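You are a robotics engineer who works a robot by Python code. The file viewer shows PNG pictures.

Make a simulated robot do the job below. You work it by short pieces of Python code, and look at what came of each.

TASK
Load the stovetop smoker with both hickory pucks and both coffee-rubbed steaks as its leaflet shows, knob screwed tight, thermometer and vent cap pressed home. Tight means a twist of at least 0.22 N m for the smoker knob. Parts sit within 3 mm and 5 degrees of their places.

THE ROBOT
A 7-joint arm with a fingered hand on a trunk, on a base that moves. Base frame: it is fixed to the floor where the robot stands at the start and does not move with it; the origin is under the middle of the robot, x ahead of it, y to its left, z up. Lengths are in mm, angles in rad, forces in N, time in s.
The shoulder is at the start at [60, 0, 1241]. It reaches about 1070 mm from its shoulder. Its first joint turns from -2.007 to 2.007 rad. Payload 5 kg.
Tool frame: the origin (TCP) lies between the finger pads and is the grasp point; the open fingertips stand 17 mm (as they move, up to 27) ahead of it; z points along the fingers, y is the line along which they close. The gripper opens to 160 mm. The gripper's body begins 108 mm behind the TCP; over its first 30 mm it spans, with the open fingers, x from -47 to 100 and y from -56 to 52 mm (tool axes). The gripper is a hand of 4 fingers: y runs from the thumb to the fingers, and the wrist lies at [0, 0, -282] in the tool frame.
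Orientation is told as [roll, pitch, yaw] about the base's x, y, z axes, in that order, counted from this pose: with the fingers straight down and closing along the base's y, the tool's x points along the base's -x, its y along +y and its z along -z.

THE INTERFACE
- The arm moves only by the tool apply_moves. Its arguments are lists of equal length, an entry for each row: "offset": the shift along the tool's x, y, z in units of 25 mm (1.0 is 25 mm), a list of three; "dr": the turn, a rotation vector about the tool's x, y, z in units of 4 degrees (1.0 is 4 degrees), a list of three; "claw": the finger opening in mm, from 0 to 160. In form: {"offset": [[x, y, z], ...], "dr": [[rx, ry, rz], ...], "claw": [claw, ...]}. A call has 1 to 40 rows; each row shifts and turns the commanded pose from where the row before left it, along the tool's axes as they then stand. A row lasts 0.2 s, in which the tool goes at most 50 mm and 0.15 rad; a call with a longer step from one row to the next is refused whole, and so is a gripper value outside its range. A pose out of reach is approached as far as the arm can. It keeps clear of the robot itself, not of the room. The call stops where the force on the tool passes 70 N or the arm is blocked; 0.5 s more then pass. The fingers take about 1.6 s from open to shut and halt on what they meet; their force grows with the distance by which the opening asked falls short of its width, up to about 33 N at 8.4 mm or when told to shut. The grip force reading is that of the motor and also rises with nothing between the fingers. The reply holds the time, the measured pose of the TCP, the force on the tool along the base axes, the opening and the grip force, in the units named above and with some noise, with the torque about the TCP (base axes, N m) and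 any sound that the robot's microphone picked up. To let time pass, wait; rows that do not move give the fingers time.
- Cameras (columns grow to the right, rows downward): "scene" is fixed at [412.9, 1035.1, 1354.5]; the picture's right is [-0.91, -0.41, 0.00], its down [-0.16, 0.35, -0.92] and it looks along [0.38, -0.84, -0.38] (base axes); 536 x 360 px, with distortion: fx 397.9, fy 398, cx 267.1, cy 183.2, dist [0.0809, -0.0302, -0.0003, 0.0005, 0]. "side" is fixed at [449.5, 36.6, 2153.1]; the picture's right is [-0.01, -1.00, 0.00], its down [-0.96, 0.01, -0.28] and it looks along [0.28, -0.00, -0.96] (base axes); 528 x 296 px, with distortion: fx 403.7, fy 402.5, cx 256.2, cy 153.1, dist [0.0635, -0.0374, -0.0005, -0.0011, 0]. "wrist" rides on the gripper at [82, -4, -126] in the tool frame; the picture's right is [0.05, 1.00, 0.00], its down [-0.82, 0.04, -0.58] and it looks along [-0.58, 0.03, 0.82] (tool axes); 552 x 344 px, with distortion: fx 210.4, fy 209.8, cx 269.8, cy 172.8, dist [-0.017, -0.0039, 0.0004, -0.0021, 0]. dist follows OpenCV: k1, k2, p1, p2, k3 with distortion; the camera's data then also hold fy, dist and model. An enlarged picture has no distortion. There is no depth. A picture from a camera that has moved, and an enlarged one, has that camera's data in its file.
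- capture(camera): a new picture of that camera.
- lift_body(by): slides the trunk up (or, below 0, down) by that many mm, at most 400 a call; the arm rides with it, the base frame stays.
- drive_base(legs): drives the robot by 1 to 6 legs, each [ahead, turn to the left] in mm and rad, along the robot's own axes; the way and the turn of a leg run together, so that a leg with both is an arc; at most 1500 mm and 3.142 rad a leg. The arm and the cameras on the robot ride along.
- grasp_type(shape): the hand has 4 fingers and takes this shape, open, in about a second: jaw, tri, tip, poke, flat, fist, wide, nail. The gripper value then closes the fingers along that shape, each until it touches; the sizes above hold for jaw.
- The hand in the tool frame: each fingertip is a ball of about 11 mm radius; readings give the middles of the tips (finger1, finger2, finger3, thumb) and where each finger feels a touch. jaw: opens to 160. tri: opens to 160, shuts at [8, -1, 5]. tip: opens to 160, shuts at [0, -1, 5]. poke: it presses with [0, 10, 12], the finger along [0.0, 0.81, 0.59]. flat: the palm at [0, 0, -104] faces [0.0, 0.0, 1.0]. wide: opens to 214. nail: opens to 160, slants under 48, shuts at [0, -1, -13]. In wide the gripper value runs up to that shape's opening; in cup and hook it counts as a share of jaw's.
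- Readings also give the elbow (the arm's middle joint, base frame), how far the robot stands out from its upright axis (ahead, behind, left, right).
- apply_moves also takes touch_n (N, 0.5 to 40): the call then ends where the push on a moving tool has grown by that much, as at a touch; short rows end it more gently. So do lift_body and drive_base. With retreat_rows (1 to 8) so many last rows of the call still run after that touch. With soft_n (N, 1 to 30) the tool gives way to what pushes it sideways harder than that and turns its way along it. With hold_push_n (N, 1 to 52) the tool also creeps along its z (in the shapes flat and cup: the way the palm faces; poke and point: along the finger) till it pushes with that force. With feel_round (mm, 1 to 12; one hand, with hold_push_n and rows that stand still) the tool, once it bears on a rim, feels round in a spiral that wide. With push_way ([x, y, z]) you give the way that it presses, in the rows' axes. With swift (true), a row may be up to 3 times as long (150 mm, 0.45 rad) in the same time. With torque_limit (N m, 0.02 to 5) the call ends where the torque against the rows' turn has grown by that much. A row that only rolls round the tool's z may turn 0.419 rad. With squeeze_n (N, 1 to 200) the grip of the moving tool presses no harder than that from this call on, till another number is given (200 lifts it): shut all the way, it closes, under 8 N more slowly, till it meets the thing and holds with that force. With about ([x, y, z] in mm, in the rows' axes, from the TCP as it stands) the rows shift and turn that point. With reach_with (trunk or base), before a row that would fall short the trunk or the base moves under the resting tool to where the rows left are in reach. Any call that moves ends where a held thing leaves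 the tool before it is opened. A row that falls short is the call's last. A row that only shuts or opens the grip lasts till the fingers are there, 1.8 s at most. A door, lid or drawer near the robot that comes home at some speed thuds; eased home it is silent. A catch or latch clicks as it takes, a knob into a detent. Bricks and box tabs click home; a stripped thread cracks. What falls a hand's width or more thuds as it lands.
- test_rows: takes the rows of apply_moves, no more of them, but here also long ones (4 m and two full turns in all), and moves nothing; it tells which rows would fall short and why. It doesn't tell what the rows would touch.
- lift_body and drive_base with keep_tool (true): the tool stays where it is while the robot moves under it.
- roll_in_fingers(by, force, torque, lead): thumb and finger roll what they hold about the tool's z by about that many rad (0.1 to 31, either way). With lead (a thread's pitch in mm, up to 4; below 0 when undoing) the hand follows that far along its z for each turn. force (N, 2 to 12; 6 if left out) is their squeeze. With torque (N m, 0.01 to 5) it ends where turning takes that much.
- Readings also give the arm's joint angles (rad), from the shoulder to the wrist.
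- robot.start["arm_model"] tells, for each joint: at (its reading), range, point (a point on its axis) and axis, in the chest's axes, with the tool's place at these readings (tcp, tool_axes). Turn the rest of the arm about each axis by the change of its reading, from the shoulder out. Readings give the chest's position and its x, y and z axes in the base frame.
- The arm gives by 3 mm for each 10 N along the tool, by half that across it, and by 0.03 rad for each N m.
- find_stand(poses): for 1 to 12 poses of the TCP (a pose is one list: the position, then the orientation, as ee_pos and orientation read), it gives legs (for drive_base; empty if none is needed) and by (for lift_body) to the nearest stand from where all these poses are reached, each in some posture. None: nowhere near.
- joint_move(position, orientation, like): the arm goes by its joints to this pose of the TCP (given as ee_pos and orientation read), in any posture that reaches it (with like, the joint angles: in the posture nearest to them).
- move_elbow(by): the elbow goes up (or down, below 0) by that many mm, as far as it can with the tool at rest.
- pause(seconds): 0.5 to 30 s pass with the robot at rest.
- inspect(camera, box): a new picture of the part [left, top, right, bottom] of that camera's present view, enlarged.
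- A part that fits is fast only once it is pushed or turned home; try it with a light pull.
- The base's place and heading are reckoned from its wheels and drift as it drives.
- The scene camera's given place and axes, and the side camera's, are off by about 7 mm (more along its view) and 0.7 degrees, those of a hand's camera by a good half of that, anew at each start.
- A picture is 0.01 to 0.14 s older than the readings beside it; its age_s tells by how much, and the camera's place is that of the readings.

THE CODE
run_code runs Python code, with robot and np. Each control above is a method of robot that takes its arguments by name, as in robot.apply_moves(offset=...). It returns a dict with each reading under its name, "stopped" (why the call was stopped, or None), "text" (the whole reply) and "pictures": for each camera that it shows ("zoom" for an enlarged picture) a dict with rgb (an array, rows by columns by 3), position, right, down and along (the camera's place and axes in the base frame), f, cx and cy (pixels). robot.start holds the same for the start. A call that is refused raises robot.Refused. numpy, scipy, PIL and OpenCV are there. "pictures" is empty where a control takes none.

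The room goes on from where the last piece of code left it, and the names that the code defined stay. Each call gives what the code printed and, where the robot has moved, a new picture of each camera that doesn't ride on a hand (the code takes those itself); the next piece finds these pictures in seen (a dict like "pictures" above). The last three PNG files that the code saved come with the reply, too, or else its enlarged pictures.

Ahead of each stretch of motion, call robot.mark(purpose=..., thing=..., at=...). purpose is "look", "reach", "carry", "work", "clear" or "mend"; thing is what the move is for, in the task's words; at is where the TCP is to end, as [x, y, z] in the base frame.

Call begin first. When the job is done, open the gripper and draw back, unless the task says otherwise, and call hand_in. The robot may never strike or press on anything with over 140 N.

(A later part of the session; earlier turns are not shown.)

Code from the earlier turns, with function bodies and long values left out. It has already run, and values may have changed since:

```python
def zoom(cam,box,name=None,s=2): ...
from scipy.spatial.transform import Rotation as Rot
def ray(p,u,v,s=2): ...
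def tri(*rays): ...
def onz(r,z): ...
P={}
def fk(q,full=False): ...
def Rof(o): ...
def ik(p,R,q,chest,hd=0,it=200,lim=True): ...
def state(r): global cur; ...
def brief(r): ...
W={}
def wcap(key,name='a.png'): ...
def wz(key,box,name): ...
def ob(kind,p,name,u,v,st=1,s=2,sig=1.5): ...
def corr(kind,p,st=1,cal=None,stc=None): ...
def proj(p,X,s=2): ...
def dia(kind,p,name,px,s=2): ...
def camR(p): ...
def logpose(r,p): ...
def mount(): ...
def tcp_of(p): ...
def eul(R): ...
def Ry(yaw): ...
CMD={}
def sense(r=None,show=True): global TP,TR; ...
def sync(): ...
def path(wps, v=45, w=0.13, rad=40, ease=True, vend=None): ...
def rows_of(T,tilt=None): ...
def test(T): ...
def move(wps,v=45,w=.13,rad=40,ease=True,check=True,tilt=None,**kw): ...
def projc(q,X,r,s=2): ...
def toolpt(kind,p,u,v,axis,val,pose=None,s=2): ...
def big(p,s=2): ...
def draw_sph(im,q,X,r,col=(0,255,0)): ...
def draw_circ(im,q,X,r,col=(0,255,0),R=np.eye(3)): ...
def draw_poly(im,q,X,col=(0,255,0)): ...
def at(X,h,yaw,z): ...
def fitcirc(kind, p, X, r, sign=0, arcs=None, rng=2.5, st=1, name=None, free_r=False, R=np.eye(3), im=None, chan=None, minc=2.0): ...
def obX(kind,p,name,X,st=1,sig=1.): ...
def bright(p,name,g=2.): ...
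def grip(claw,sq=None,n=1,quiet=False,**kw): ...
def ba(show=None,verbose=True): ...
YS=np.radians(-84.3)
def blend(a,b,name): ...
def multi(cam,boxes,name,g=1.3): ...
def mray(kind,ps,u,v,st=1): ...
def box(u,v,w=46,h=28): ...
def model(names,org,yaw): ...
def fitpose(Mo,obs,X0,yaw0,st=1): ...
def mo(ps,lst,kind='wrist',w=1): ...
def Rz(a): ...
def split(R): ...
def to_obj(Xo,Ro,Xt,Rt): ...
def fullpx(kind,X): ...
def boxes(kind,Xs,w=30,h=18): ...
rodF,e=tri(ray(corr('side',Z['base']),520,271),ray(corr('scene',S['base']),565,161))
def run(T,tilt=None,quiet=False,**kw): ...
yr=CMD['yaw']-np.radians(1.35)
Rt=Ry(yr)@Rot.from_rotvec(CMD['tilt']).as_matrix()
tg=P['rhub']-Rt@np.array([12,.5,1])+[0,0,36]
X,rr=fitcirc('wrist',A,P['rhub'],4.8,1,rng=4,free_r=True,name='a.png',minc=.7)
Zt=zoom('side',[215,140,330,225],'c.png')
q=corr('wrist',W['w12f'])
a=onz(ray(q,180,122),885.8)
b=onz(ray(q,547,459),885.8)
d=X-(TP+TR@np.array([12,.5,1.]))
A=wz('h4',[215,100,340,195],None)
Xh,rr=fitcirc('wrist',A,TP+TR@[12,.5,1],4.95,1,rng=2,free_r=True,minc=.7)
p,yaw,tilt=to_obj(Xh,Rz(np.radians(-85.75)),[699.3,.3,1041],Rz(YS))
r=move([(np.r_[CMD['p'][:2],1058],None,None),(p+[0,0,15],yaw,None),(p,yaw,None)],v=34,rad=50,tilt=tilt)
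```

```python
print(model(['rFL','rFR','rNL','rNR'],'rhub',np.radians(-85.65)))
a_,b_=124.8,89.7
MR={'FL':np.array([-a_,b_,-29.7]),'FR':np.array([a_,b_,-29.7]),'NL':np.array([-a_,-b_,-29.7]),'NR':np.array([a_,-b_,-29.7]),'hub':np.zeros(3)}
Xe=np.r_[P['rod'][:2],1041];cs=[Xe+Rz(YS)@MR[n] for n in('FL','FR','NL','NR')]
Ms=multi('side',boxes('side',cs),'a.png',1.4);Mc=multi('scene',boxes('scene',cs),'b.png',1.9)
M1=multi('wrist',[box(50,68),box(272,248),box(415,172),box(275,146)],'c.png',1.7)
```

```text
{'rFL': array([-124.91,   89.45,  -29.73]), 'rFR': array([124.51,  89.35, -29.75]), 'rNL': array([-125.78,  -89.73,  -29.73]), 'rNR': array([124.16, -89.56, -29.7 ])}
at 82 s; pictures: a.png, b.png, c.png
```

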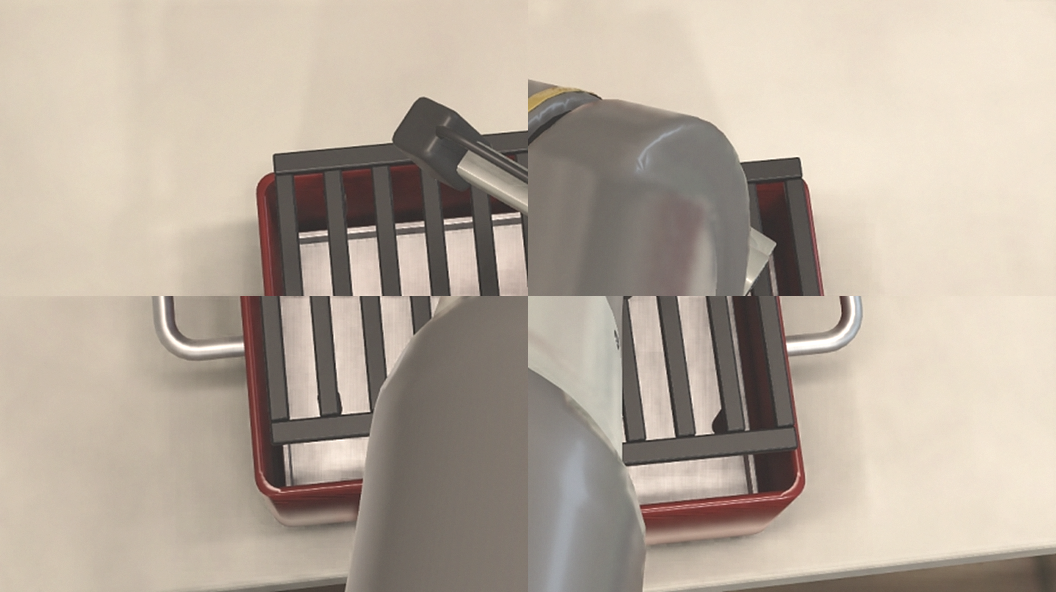

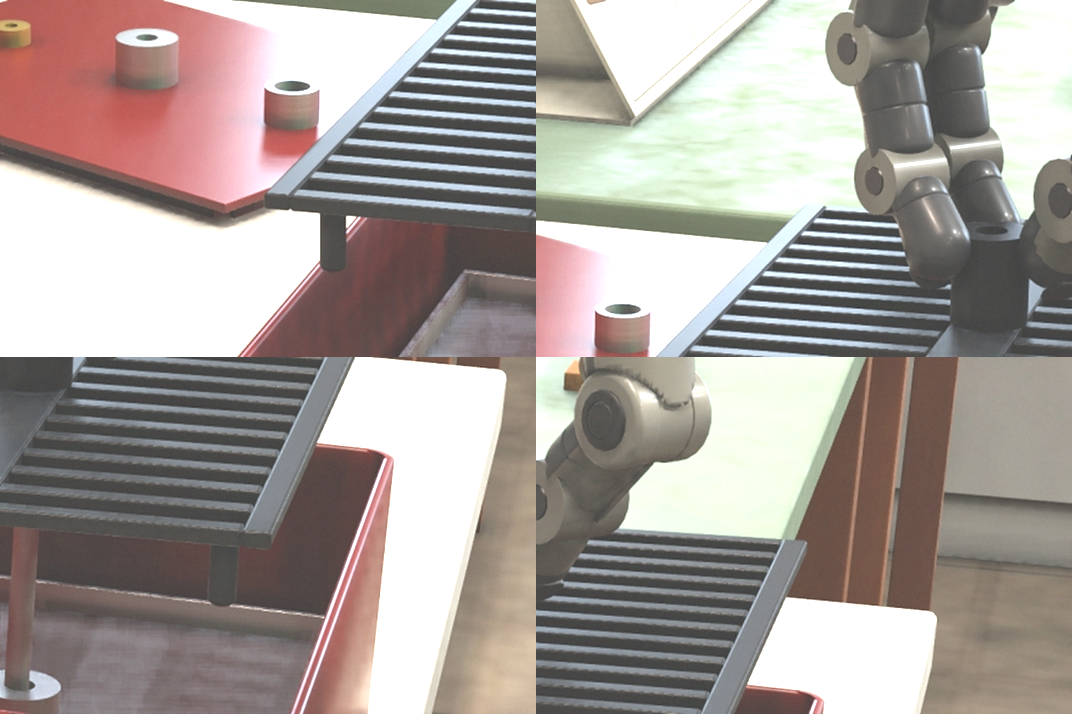

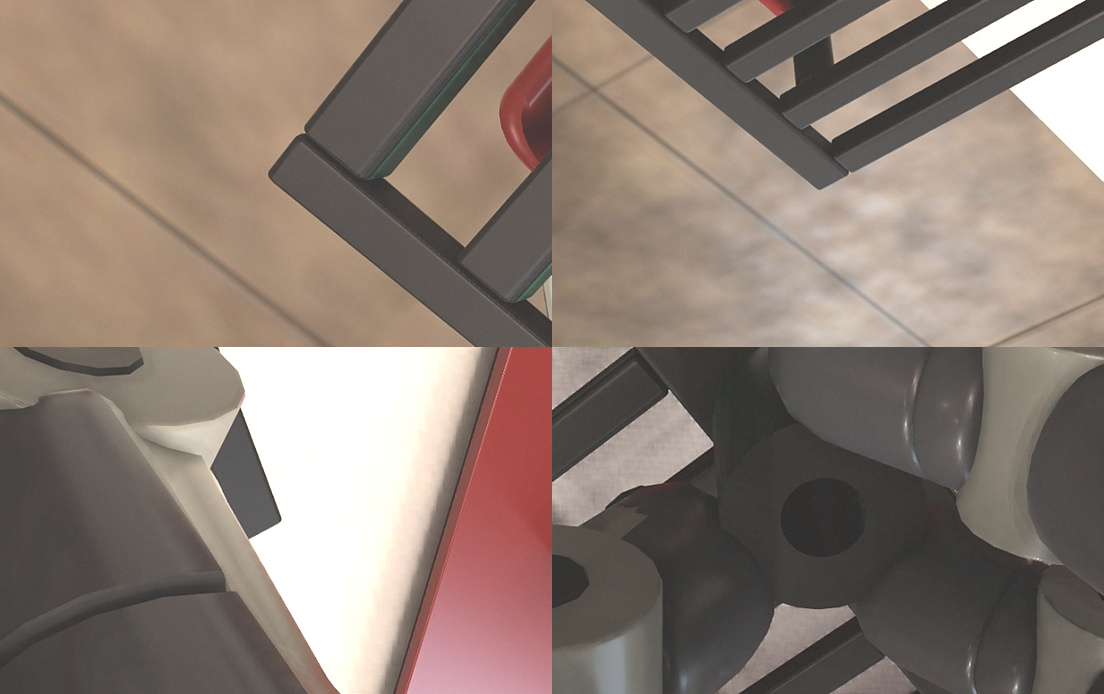

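```python
o1=mo(Ms,[('FL',273,154),('FR',800,156),('NL',273,442),('NR',798,446)],'side')
o2=mo(Mc,[('FL',266,193),('FR',808,205),('NL',273,536),('NR',807,541),('hub',992,230.5)],'scene')
ow=mo(M1,[('NL',267,176),('NR',820,190),('FR',282,521),('hub',823,517)])
Xo,Ro=fitpose(MR,ow,TP,YS);Xf,Rf=fitpose(MR,o1+o2,TP,YS)
print('bore bottom wrist',Xo+Ro@[0,0,-35],'fixed',Xf+Rf@[0,0,-35],'rod',rodF)
G=zoom('scene',[312,135,348,190],None);im=bright(G,'a.png',1.6);q=corr('scene',G)
draw_poly(im,q,[np.r_[rodF[:2],900],np.r_[rodF[:2],1060]]);draw_circ(im,q,np.r_[rodF[:2],Xf[2]],5);draw_circ(im,q,np.r_[rodF[:2],Xf[2]-29.7],11.8);im.save('a.png')
```

```text
pos [ 701.11    0.   1038.91] tilt x,y deg [0.6  1.64] yaw -84.45 res [ 0.  -0.  -0.   0.   0.  -0.1 -0.   0.1]
pos [ 699.29   -0.42 1037.76] tilt x,y deg [0.57 1.86] yaw -84.42 res [ 0.5  0.4 -0.2  0.5 -0.1  0.2 -0.1  0.1  0.3  0.2 -0.3 -0.4 -0.8 -0.3 -0.5  0.2  0.4 -0.3]
bore bottom wrist [ 700.11    0.37 1003.93] fixed [ 698.15   -0.07 1002.79] rod [697.72   0.72 992.77]
at 82 s; pictures: a.png
```

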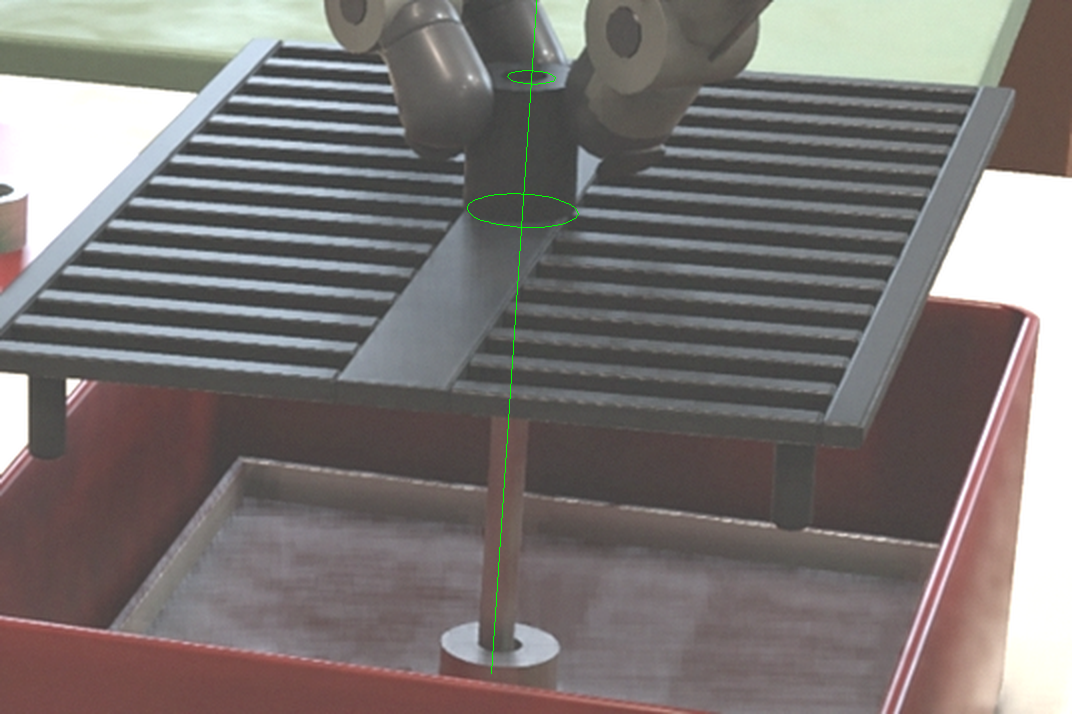

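```python
Bb=Xo+Ro@[0,0,-35];Rm=Rot.from_matrix([Ro,Rf]).mean().as_matrix()
p,yaw,tilt=to_obj(Bb,Rm,Bb+[-1.0,.6,-4],Rz(YS));print(p-CMD['p'],np.degrees(tilt))
r=move([(p,yaw,None)],v=1.5,ease=False,tilt=tilt,quiet=True)
r=move([(CMD['p']+[0,0,-32],None,None)],v=3,ease=False,touch_n=4)
zoom('scene',[265,100,385,230],'b.png')
```

```text
[-2.14  0.97 -4.14] [-5.01  2.79  0.12]
t 85.9 pos [691.8, -8.1, 1015.8] ori [0.084, 0.049, -2.148] F [0.0, -1.0, -6.7] T [-0.09, 0.09, 0.0] w 7.2 ff 22.4 stop stopped in row 10: the force on the tool changed by as much as was asked; the commanded pose now lies on the row's line, as far along as the tool got
 q [0.094, 0.164, -0.25, 2.454, -0.014, 0.503, 0.211] tips [[29.4, 4.1, 5.3], [0.3, 16.2, 5.6], [-30.6, 93.8, 5.2], [0.2, -15.4, 2.9]] chest [274.4, 24.7, 1241.8]
  {'touch': [[23.3, 2.5, 3.7], [4.3, 8.4, 6.1], None, [5.8, -9.1, 3.8]], "joints allow a turn about the tool's z of": [4.712, -4.189], 'stopped in row 10': "the force on the tool changed by as much as was asked; the commanded pose now lies on the row's line, as far along as the tool got"}
cam-tcp [ 691.6   -8.3 1015.8] [   84.    50. -2147.] minus cmd [0.2 2.3 9. ] [ 3.  2. -3.]
at 86 s; pictures: scene, side, b.png
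```

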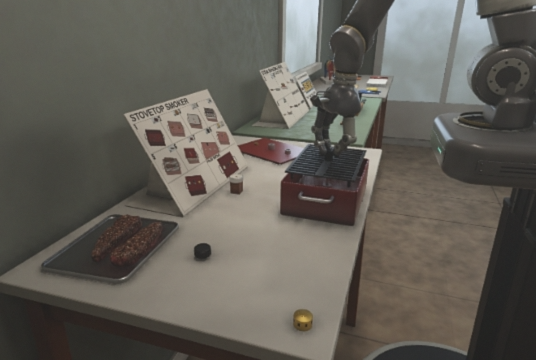

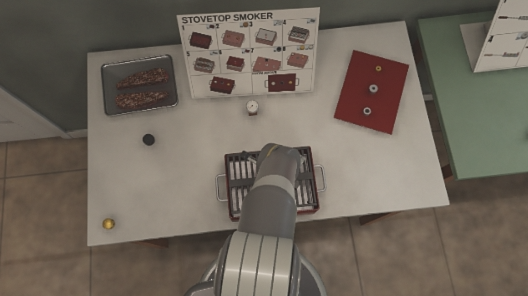

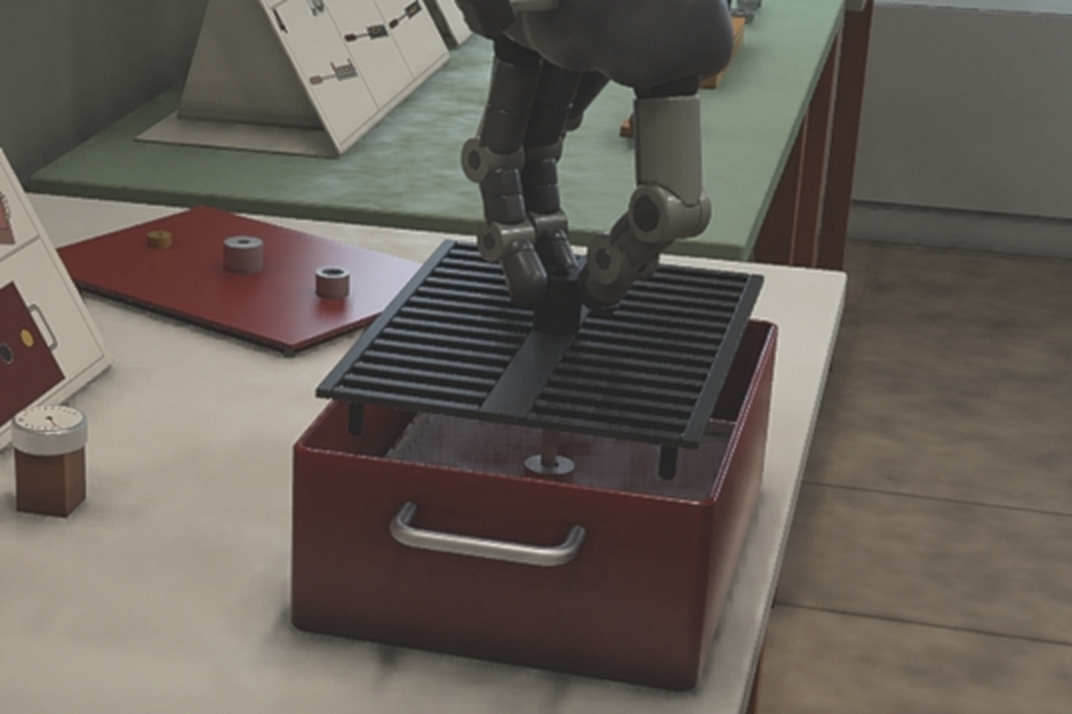

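```python
r=move([(CMD['p']+[0,-1,-4],None,None),(CMD['p']+[0,-1,-74],None,None)],v=4.5,rad=1,ease=False,touch_n=7)
wcap('t','a.png');zoom('scene',[265,100,385,230],'b.png')
```

```text
t 86.8 pos [690.7, -8.7, 1016.2] ori [0.084, 0.049, -2.148] F [0.3, -1.5, -7.3] T [-0.07, 0.04, 0.03] w 6.0 ff 21.7 stop stopped in row 2: the force on the tool changed by as much as was asked; the commanded pose now lies on the row's line, as far along as the tool got
 q [0.094, 0.164, -0.25, 2.454, -0.01, 0.501, 0.209] tips [[29.4, 4.1, 5.3], [0.8, 15.7, 5.9], [-30.6, 93.8, 5.2], [0.5, -17.4, 2.6]] chest [274.9, 24.7, 1241.8]
  {'touch': [[22.7, 2.6, 5.1], [4.0, 9.1, 6.3], None, [6.0, -8.1, 4.0]], "joints allow a turn about the tool's z of": [4.712, -4.189], 'stopped in row 2': "the force on the tool changed by as much as was asked; the commanded pose now lies on the row's line, as far along as the tool got"}
cam-tcp [ 690.5   -9.2 1014.9] [   83.    50. -2146.] minus cmd [-0.9  2.5 73.1] [ 3.  3. -2.]
at 87 s; pictures: scene, side, a.png, b.png
```

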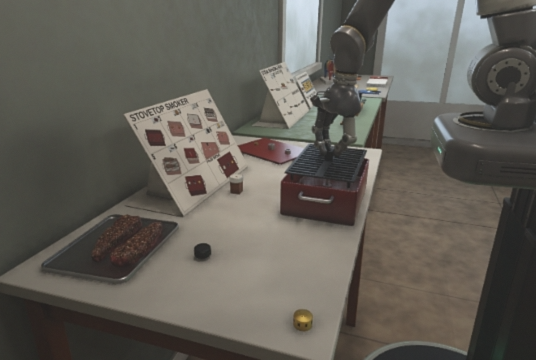

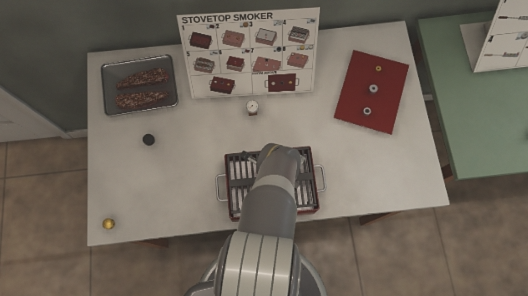

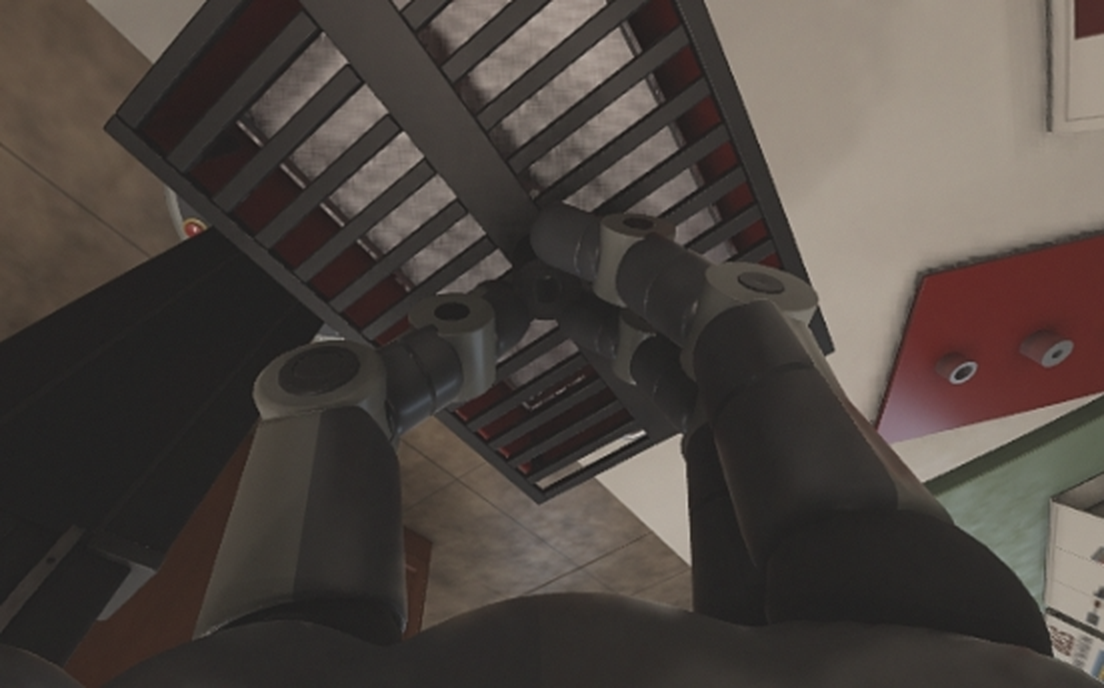

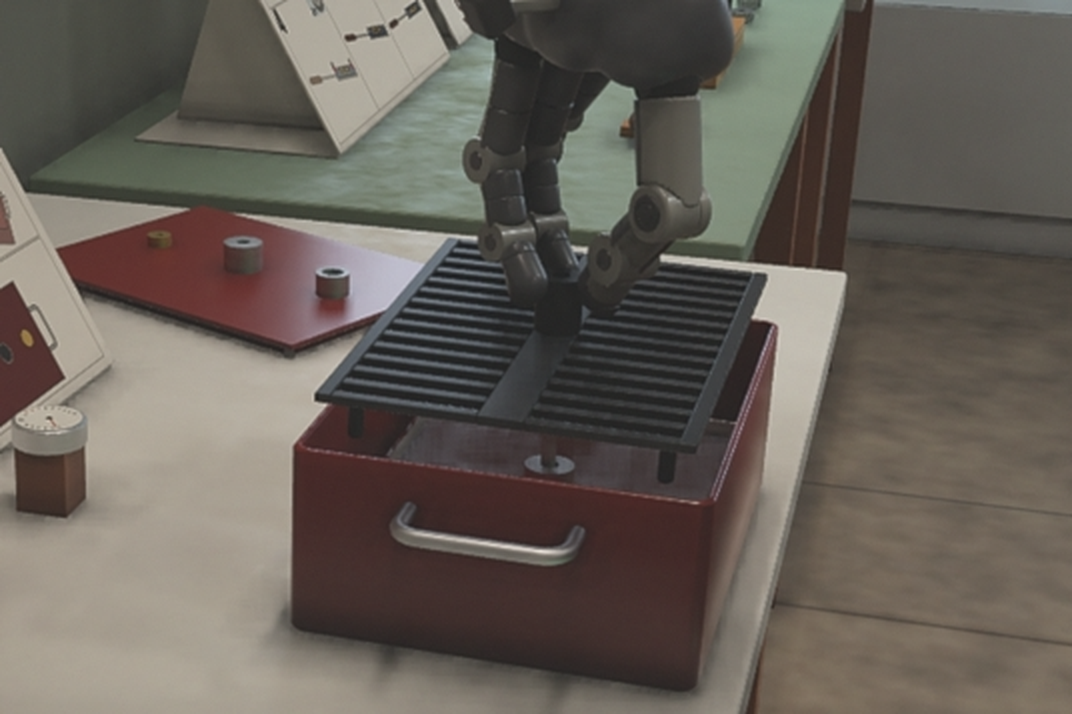

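```python
Xe=np.r_[P['rod'][:2],1011];cs=[Xe+Rz(YS)@MR[n] for n in('FL','FR','NL','NR')]
Ms=multi('side',boxes('side',cs),'a.png',1.4);Mc=multi('scene',boxes('scene',cs),'b.png',1.9)
M1=multi('wrist',[box(50,68),box(272,248),box(415,172),box(275,146)],'c.png',2.2)
```

```text
at 87 s; pictures: a.png, b.png, c.png
```

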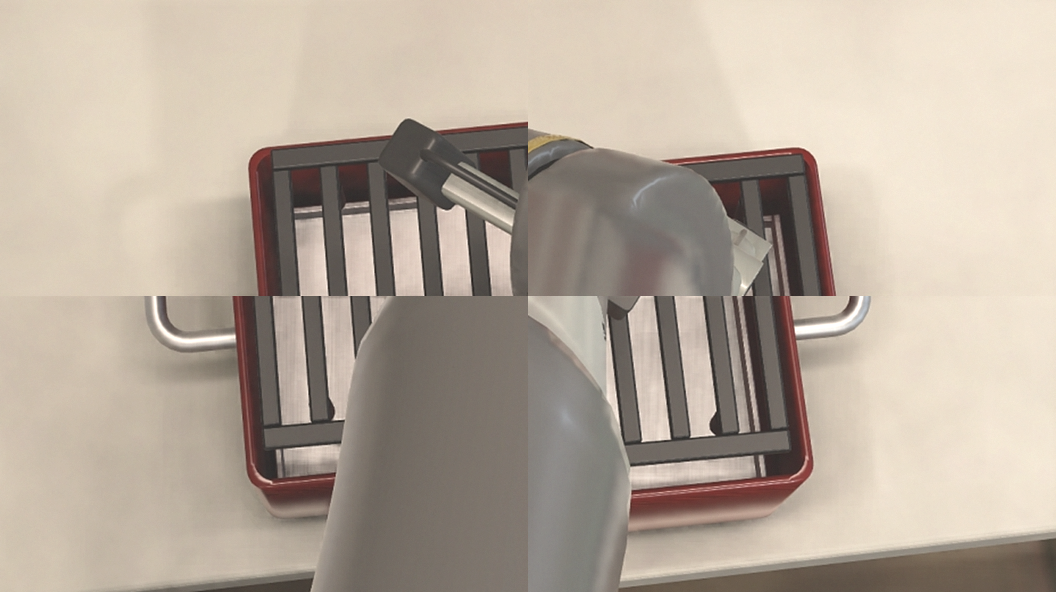

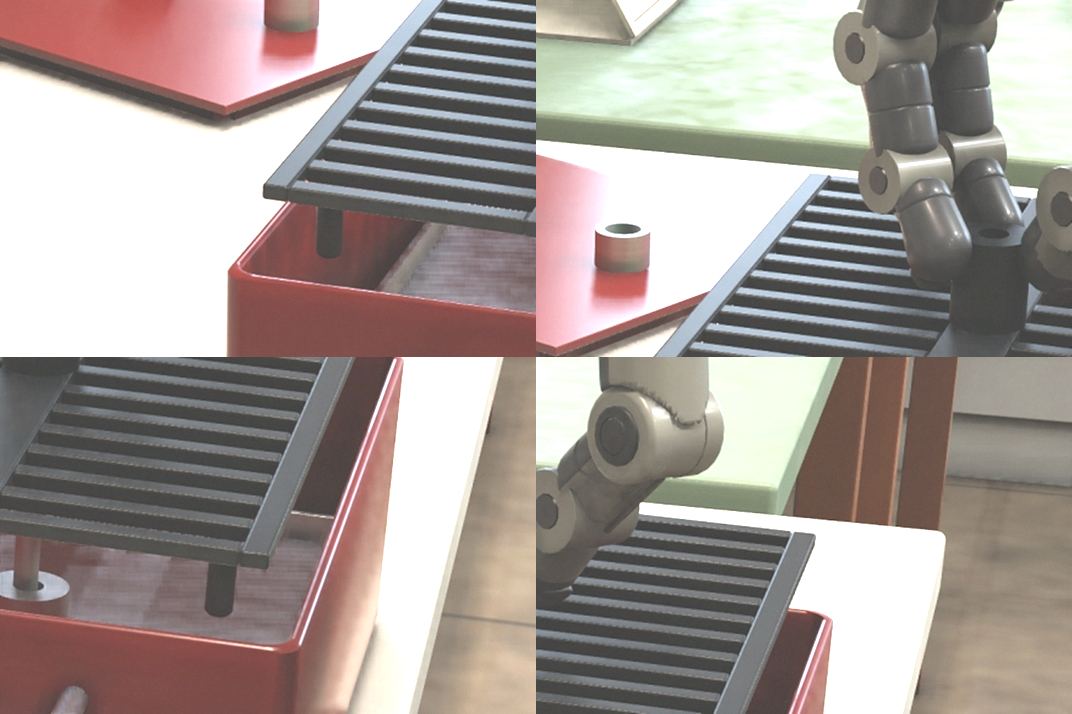

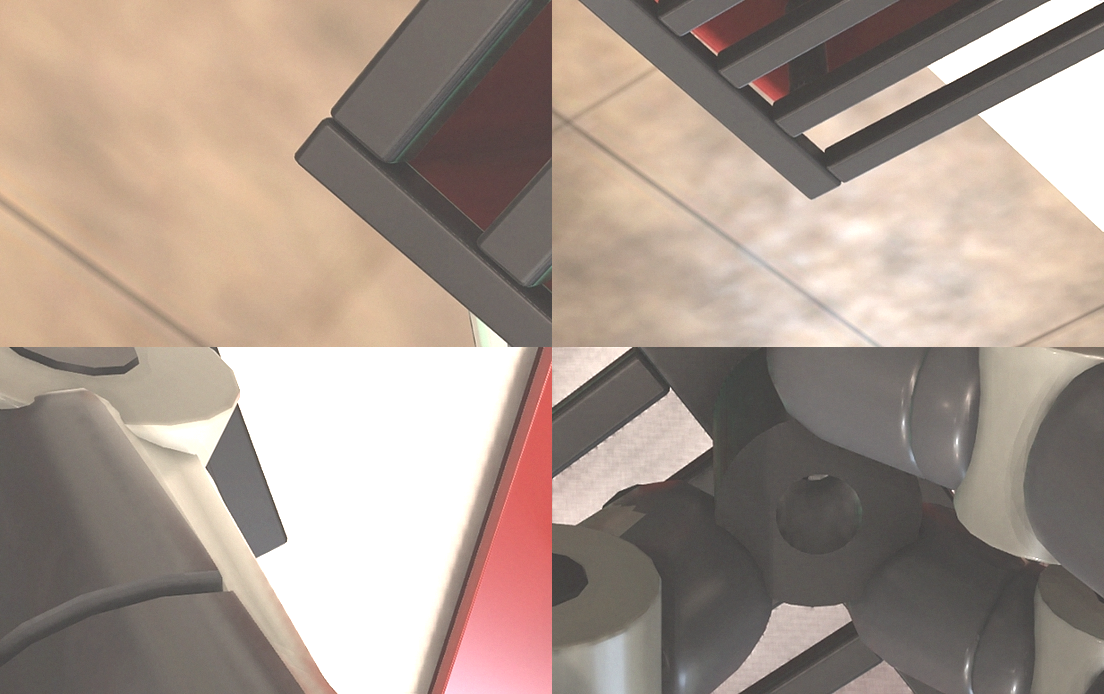

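```python
o1=mo(Ms,[('FL',272,151.5),('FR',801,154),('NL',266,447),('NR',791,448)],'side')
o2=mo(Mc,[('FL',263,184),('FR',811,174),('NL',269,557),('NR',815,535),('hub',994,233)],'scene')
ow=mo(M1,[('NL',294,158),('NR',812,199),('FR',288,541),('hub',819,514)])
Xo,Ro=fitpose(MR,ow,TP,YS);Xf,Rf=fitpose(MR,o1+o2,TP,YS)
print('bore bottom wrist',Xo+Ro@[0,0,-35],'fixed',Xf+Rf@[0,0,-35],'rod',rodF)
r=state(robot.pause(seconds=.5));print(r['mean force'],r['torque'])
```

```text
pos [ 698.87    2.14 1011.53] tilt x,y deg [-1.19 -0.76] yaw -85.0 res [ 0.  -0.   0.   0.  -0.  -0.  -0.   0.1]
pos [ 696.66    1.69 1011.56] tilt x,y deg [-1.44 -0.52] yaw -85.0 res [-0.1 -0.1  0.3 -0.3 -0.2  0.4 -0.   0.2  0.5  0.3  0.1 -0.1 -0.5 -0.3 -0.4  0.1 -0.   0.1]
bore bottom wrist [699.33   1.42 976.54] fixed [696.98   0.81 976.58] rod [697.72   0.72 992.77]
[0.13, -0.35, -7.79] [-0.06, 0.06, 0.02]
at 87 s; pictures: scene, side
```

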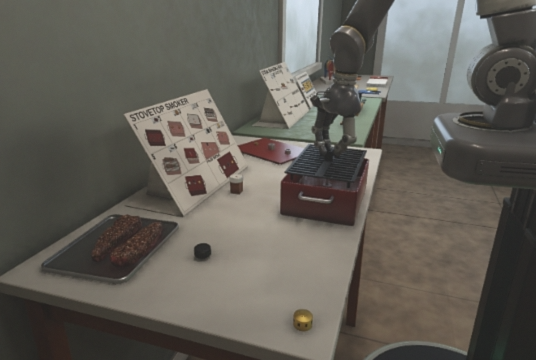

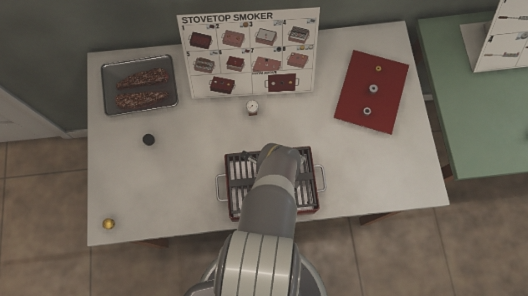

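```python
Bb=Xo+Ro@[0,0,-35];Rm=Rot.from_matrix([Ro,Rf]).mean().as_matrix()
p,yaw,tilt=to_obj(Bb,Rm,Bb+[.3,-.7,0],Rz(YS));print(p-CMD['p'],np.degrees(tilt))
r=move([(p,yaw,None)],v=.8,ease=False,tilt=tilt,quiet=True);print(r['ft_force'])
r=move([(CMD['p']+[0,0,-14],None,None)],v=2,ease=False,touch_n=7)
```

```text
[ 0.87 -1.68 -0.16] [-3.76  3.55  0.12]
[-0.7, -0.1, -8.1]
t 90.0 pos [690.9, -10.0, 1001.2] ori [0.067, 0.057, -2.131] F [0.9, -1.3, -6.8] T [-0.06, 0.07, -0.02] w 6.0 ff 22.0 stop None
 q [0.14, 0.211, -0.225, 2.449, 0.068, 0.471, 0.115] tips [[29.3, 4.3, 6.2], [0.8, 15.7, 5.9], [-30.6, 93.8, 5.2], [0.5, -17.4, 2.6]] chest [274.7, 24.9, 1241.8]
  {'touch': [[22.6, 2.4, 4.8], [3.8, 8.9, 6.6], None, [6.6, -9.6, 3.9]], "joints allow a turn about the tool's z of": [4.712, -4.014]}
cam-tcp [ 691.2  -10.2 1001.9] [   67.    58. -2132.] minus cmd [-1.1  2.2  0.8] [-4.  0.  0.]
at 90 s; pictures: scene, side
```

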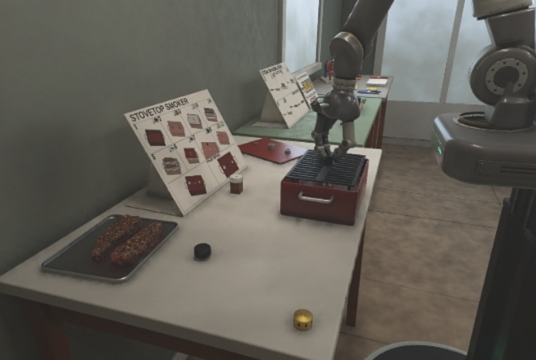

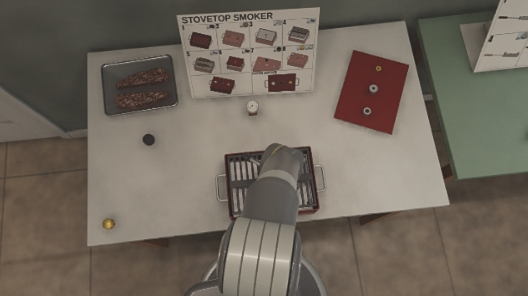

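```python
r=move([(CMD['p']+[0,-.6,-10],None,None),(CMD['p']+[0,-.6,-59],None,None)],v=4.5,rad=1,ease=False,touch_n=7)
wcap('t','a.png');zoom('scene',[265,100,385,230],'b.png')
```

```text
t 93.5 pos [690.9, -13.0, 947.4] ori [0.067, 0.057, -2.134] F [0.3, 0.8, -5.6] T [-0.14, 0.1, 0.01] w 6.2 ff 21.7 stop stopped in row 14: the force on the tool changed by as much as was asked; the commanded pose now lies on the row's line, as far along as the tool got
 q [0.229, 0.367, -0.134, 2.454, 0.23, 0.291, 0.045] tips [[29.4, 4.3, 4.6], [0.8, 15.7, 5.9], [-30.6, 93.8, 5.2], [0.2, -17.7, 3.5]] chest [274.4, 24.8, 1241.8]
  {'touch': [[23.1, 2.0, 5.4], [4.2, 8.7, 6.1], None, [6.4, -9.1, 4.8]], "joints allow a turn about the tool's z of": [4.189, -4.189], 'stopped in row 14': "the force on the tool changed by as much as was asked; the commanded pose now lies on the row's line, as far along as the tool got"}
cam-tcp [691.6 -10.4 948.3] [   67.    58. -2132.] minus cmd [-0.7  2.6  6.2] [-3.  1.  0.]
at 93 s; pictures: scene, side, a.png, b.png
```

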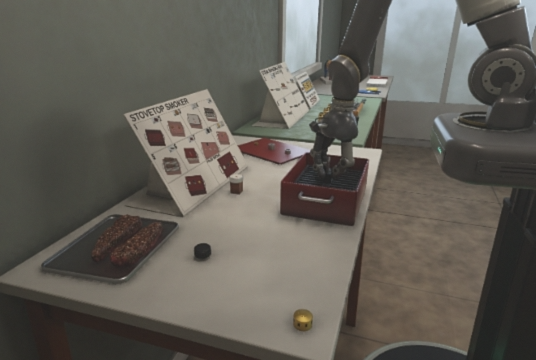

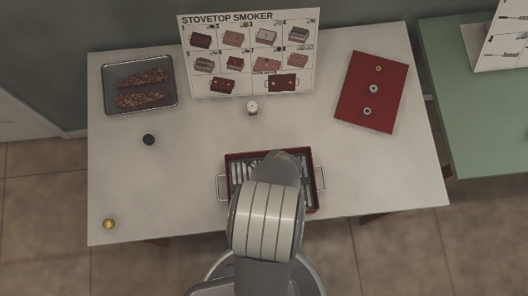

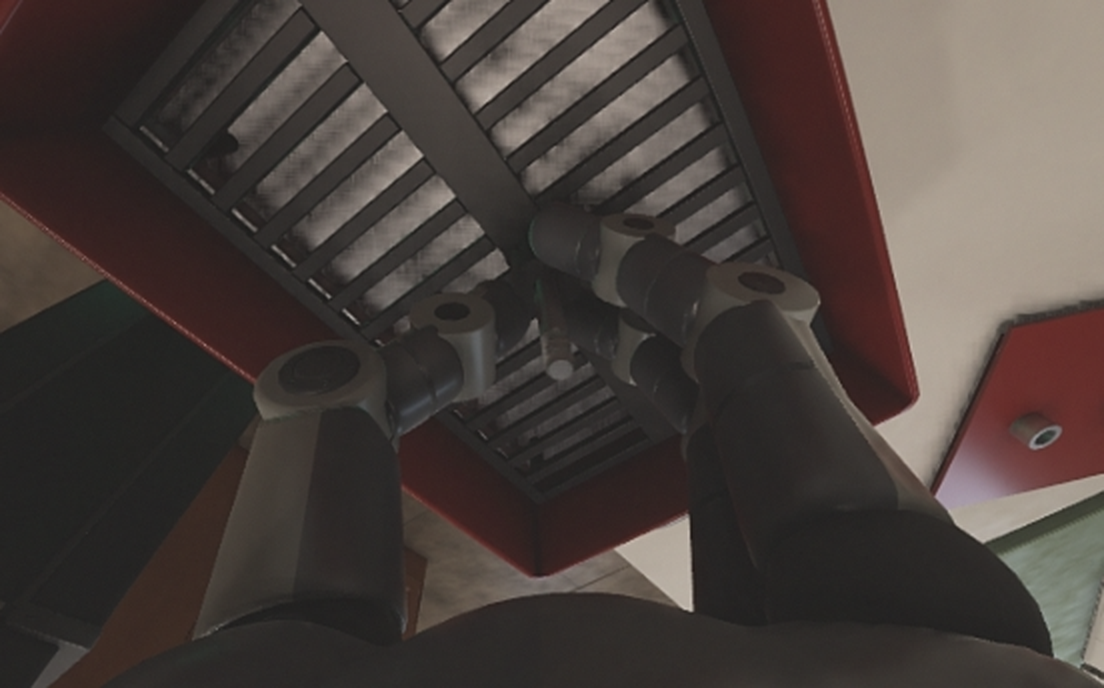

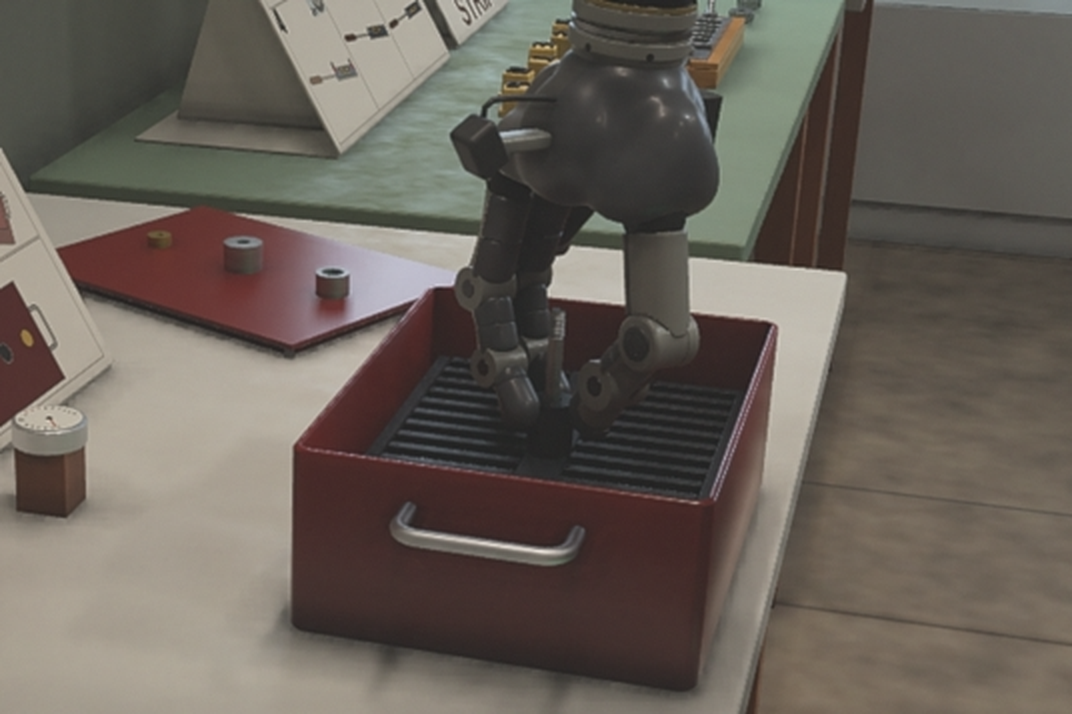

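```python
def avgzoom(cam,b,n=6):
    ps=[zoom(cam,b,None) for _ in range(n)];p=dict(ps[0]);p['rgb']=np.mean([x['rgb'] for x in ps],0).round().astype(np.uint8);return p
L5s=avgzoom('side',[188,53,222,77]);L6s=avgzoom('side',[219,52,252,75]);LF=avgzoom('side',[172,2,326,104],3)
bright(L5s,'a.png',1.5);bright(L6s,'b.png',1.5);bright(LF,'c.png',1.2);print(L5s['f'])
```

```text
4999.3
at 93 s; pictures: a.png, b.png, c.png
```

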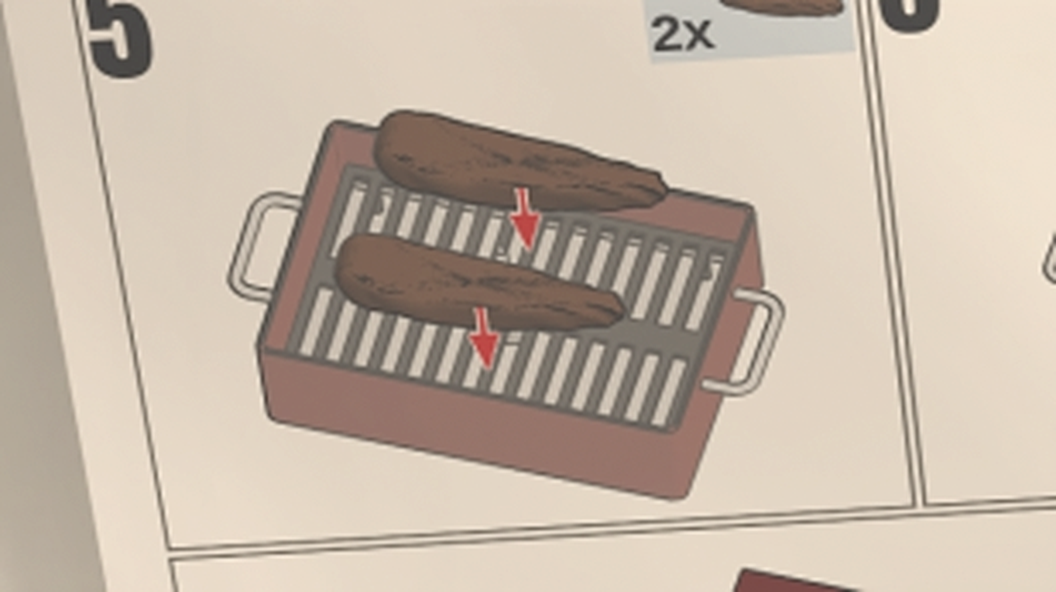

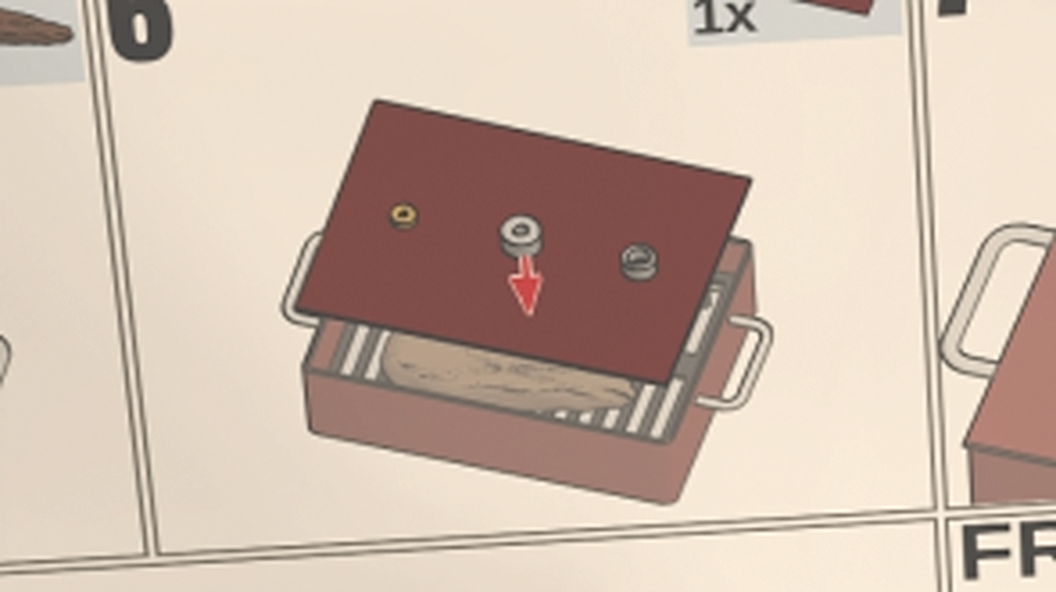

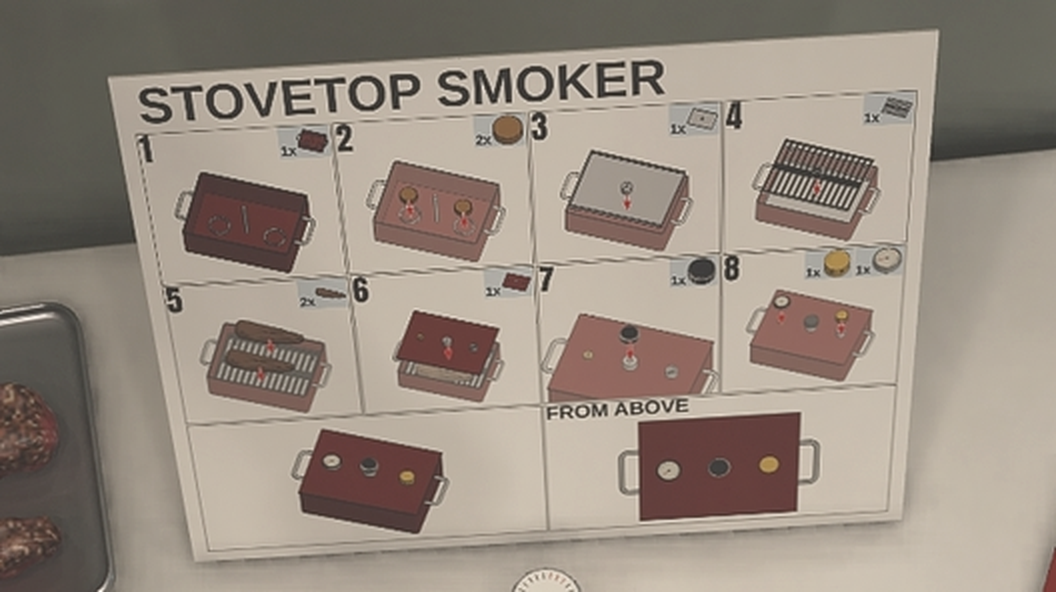

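```python
Zs=avgzoom('side',[100,58,182,112],3);Ss=avgzoom('scene',[80,205,185,275],3)
def grid(p,name,g=1.7):
    im=bright(p,name,g);return im
grid(Zs,'a.png');grid(Ss,'b.png');bright(W['w10'],'c.png',1.5)
```

```text
at 93 s; pictures: a.png, b.png, c.png
```

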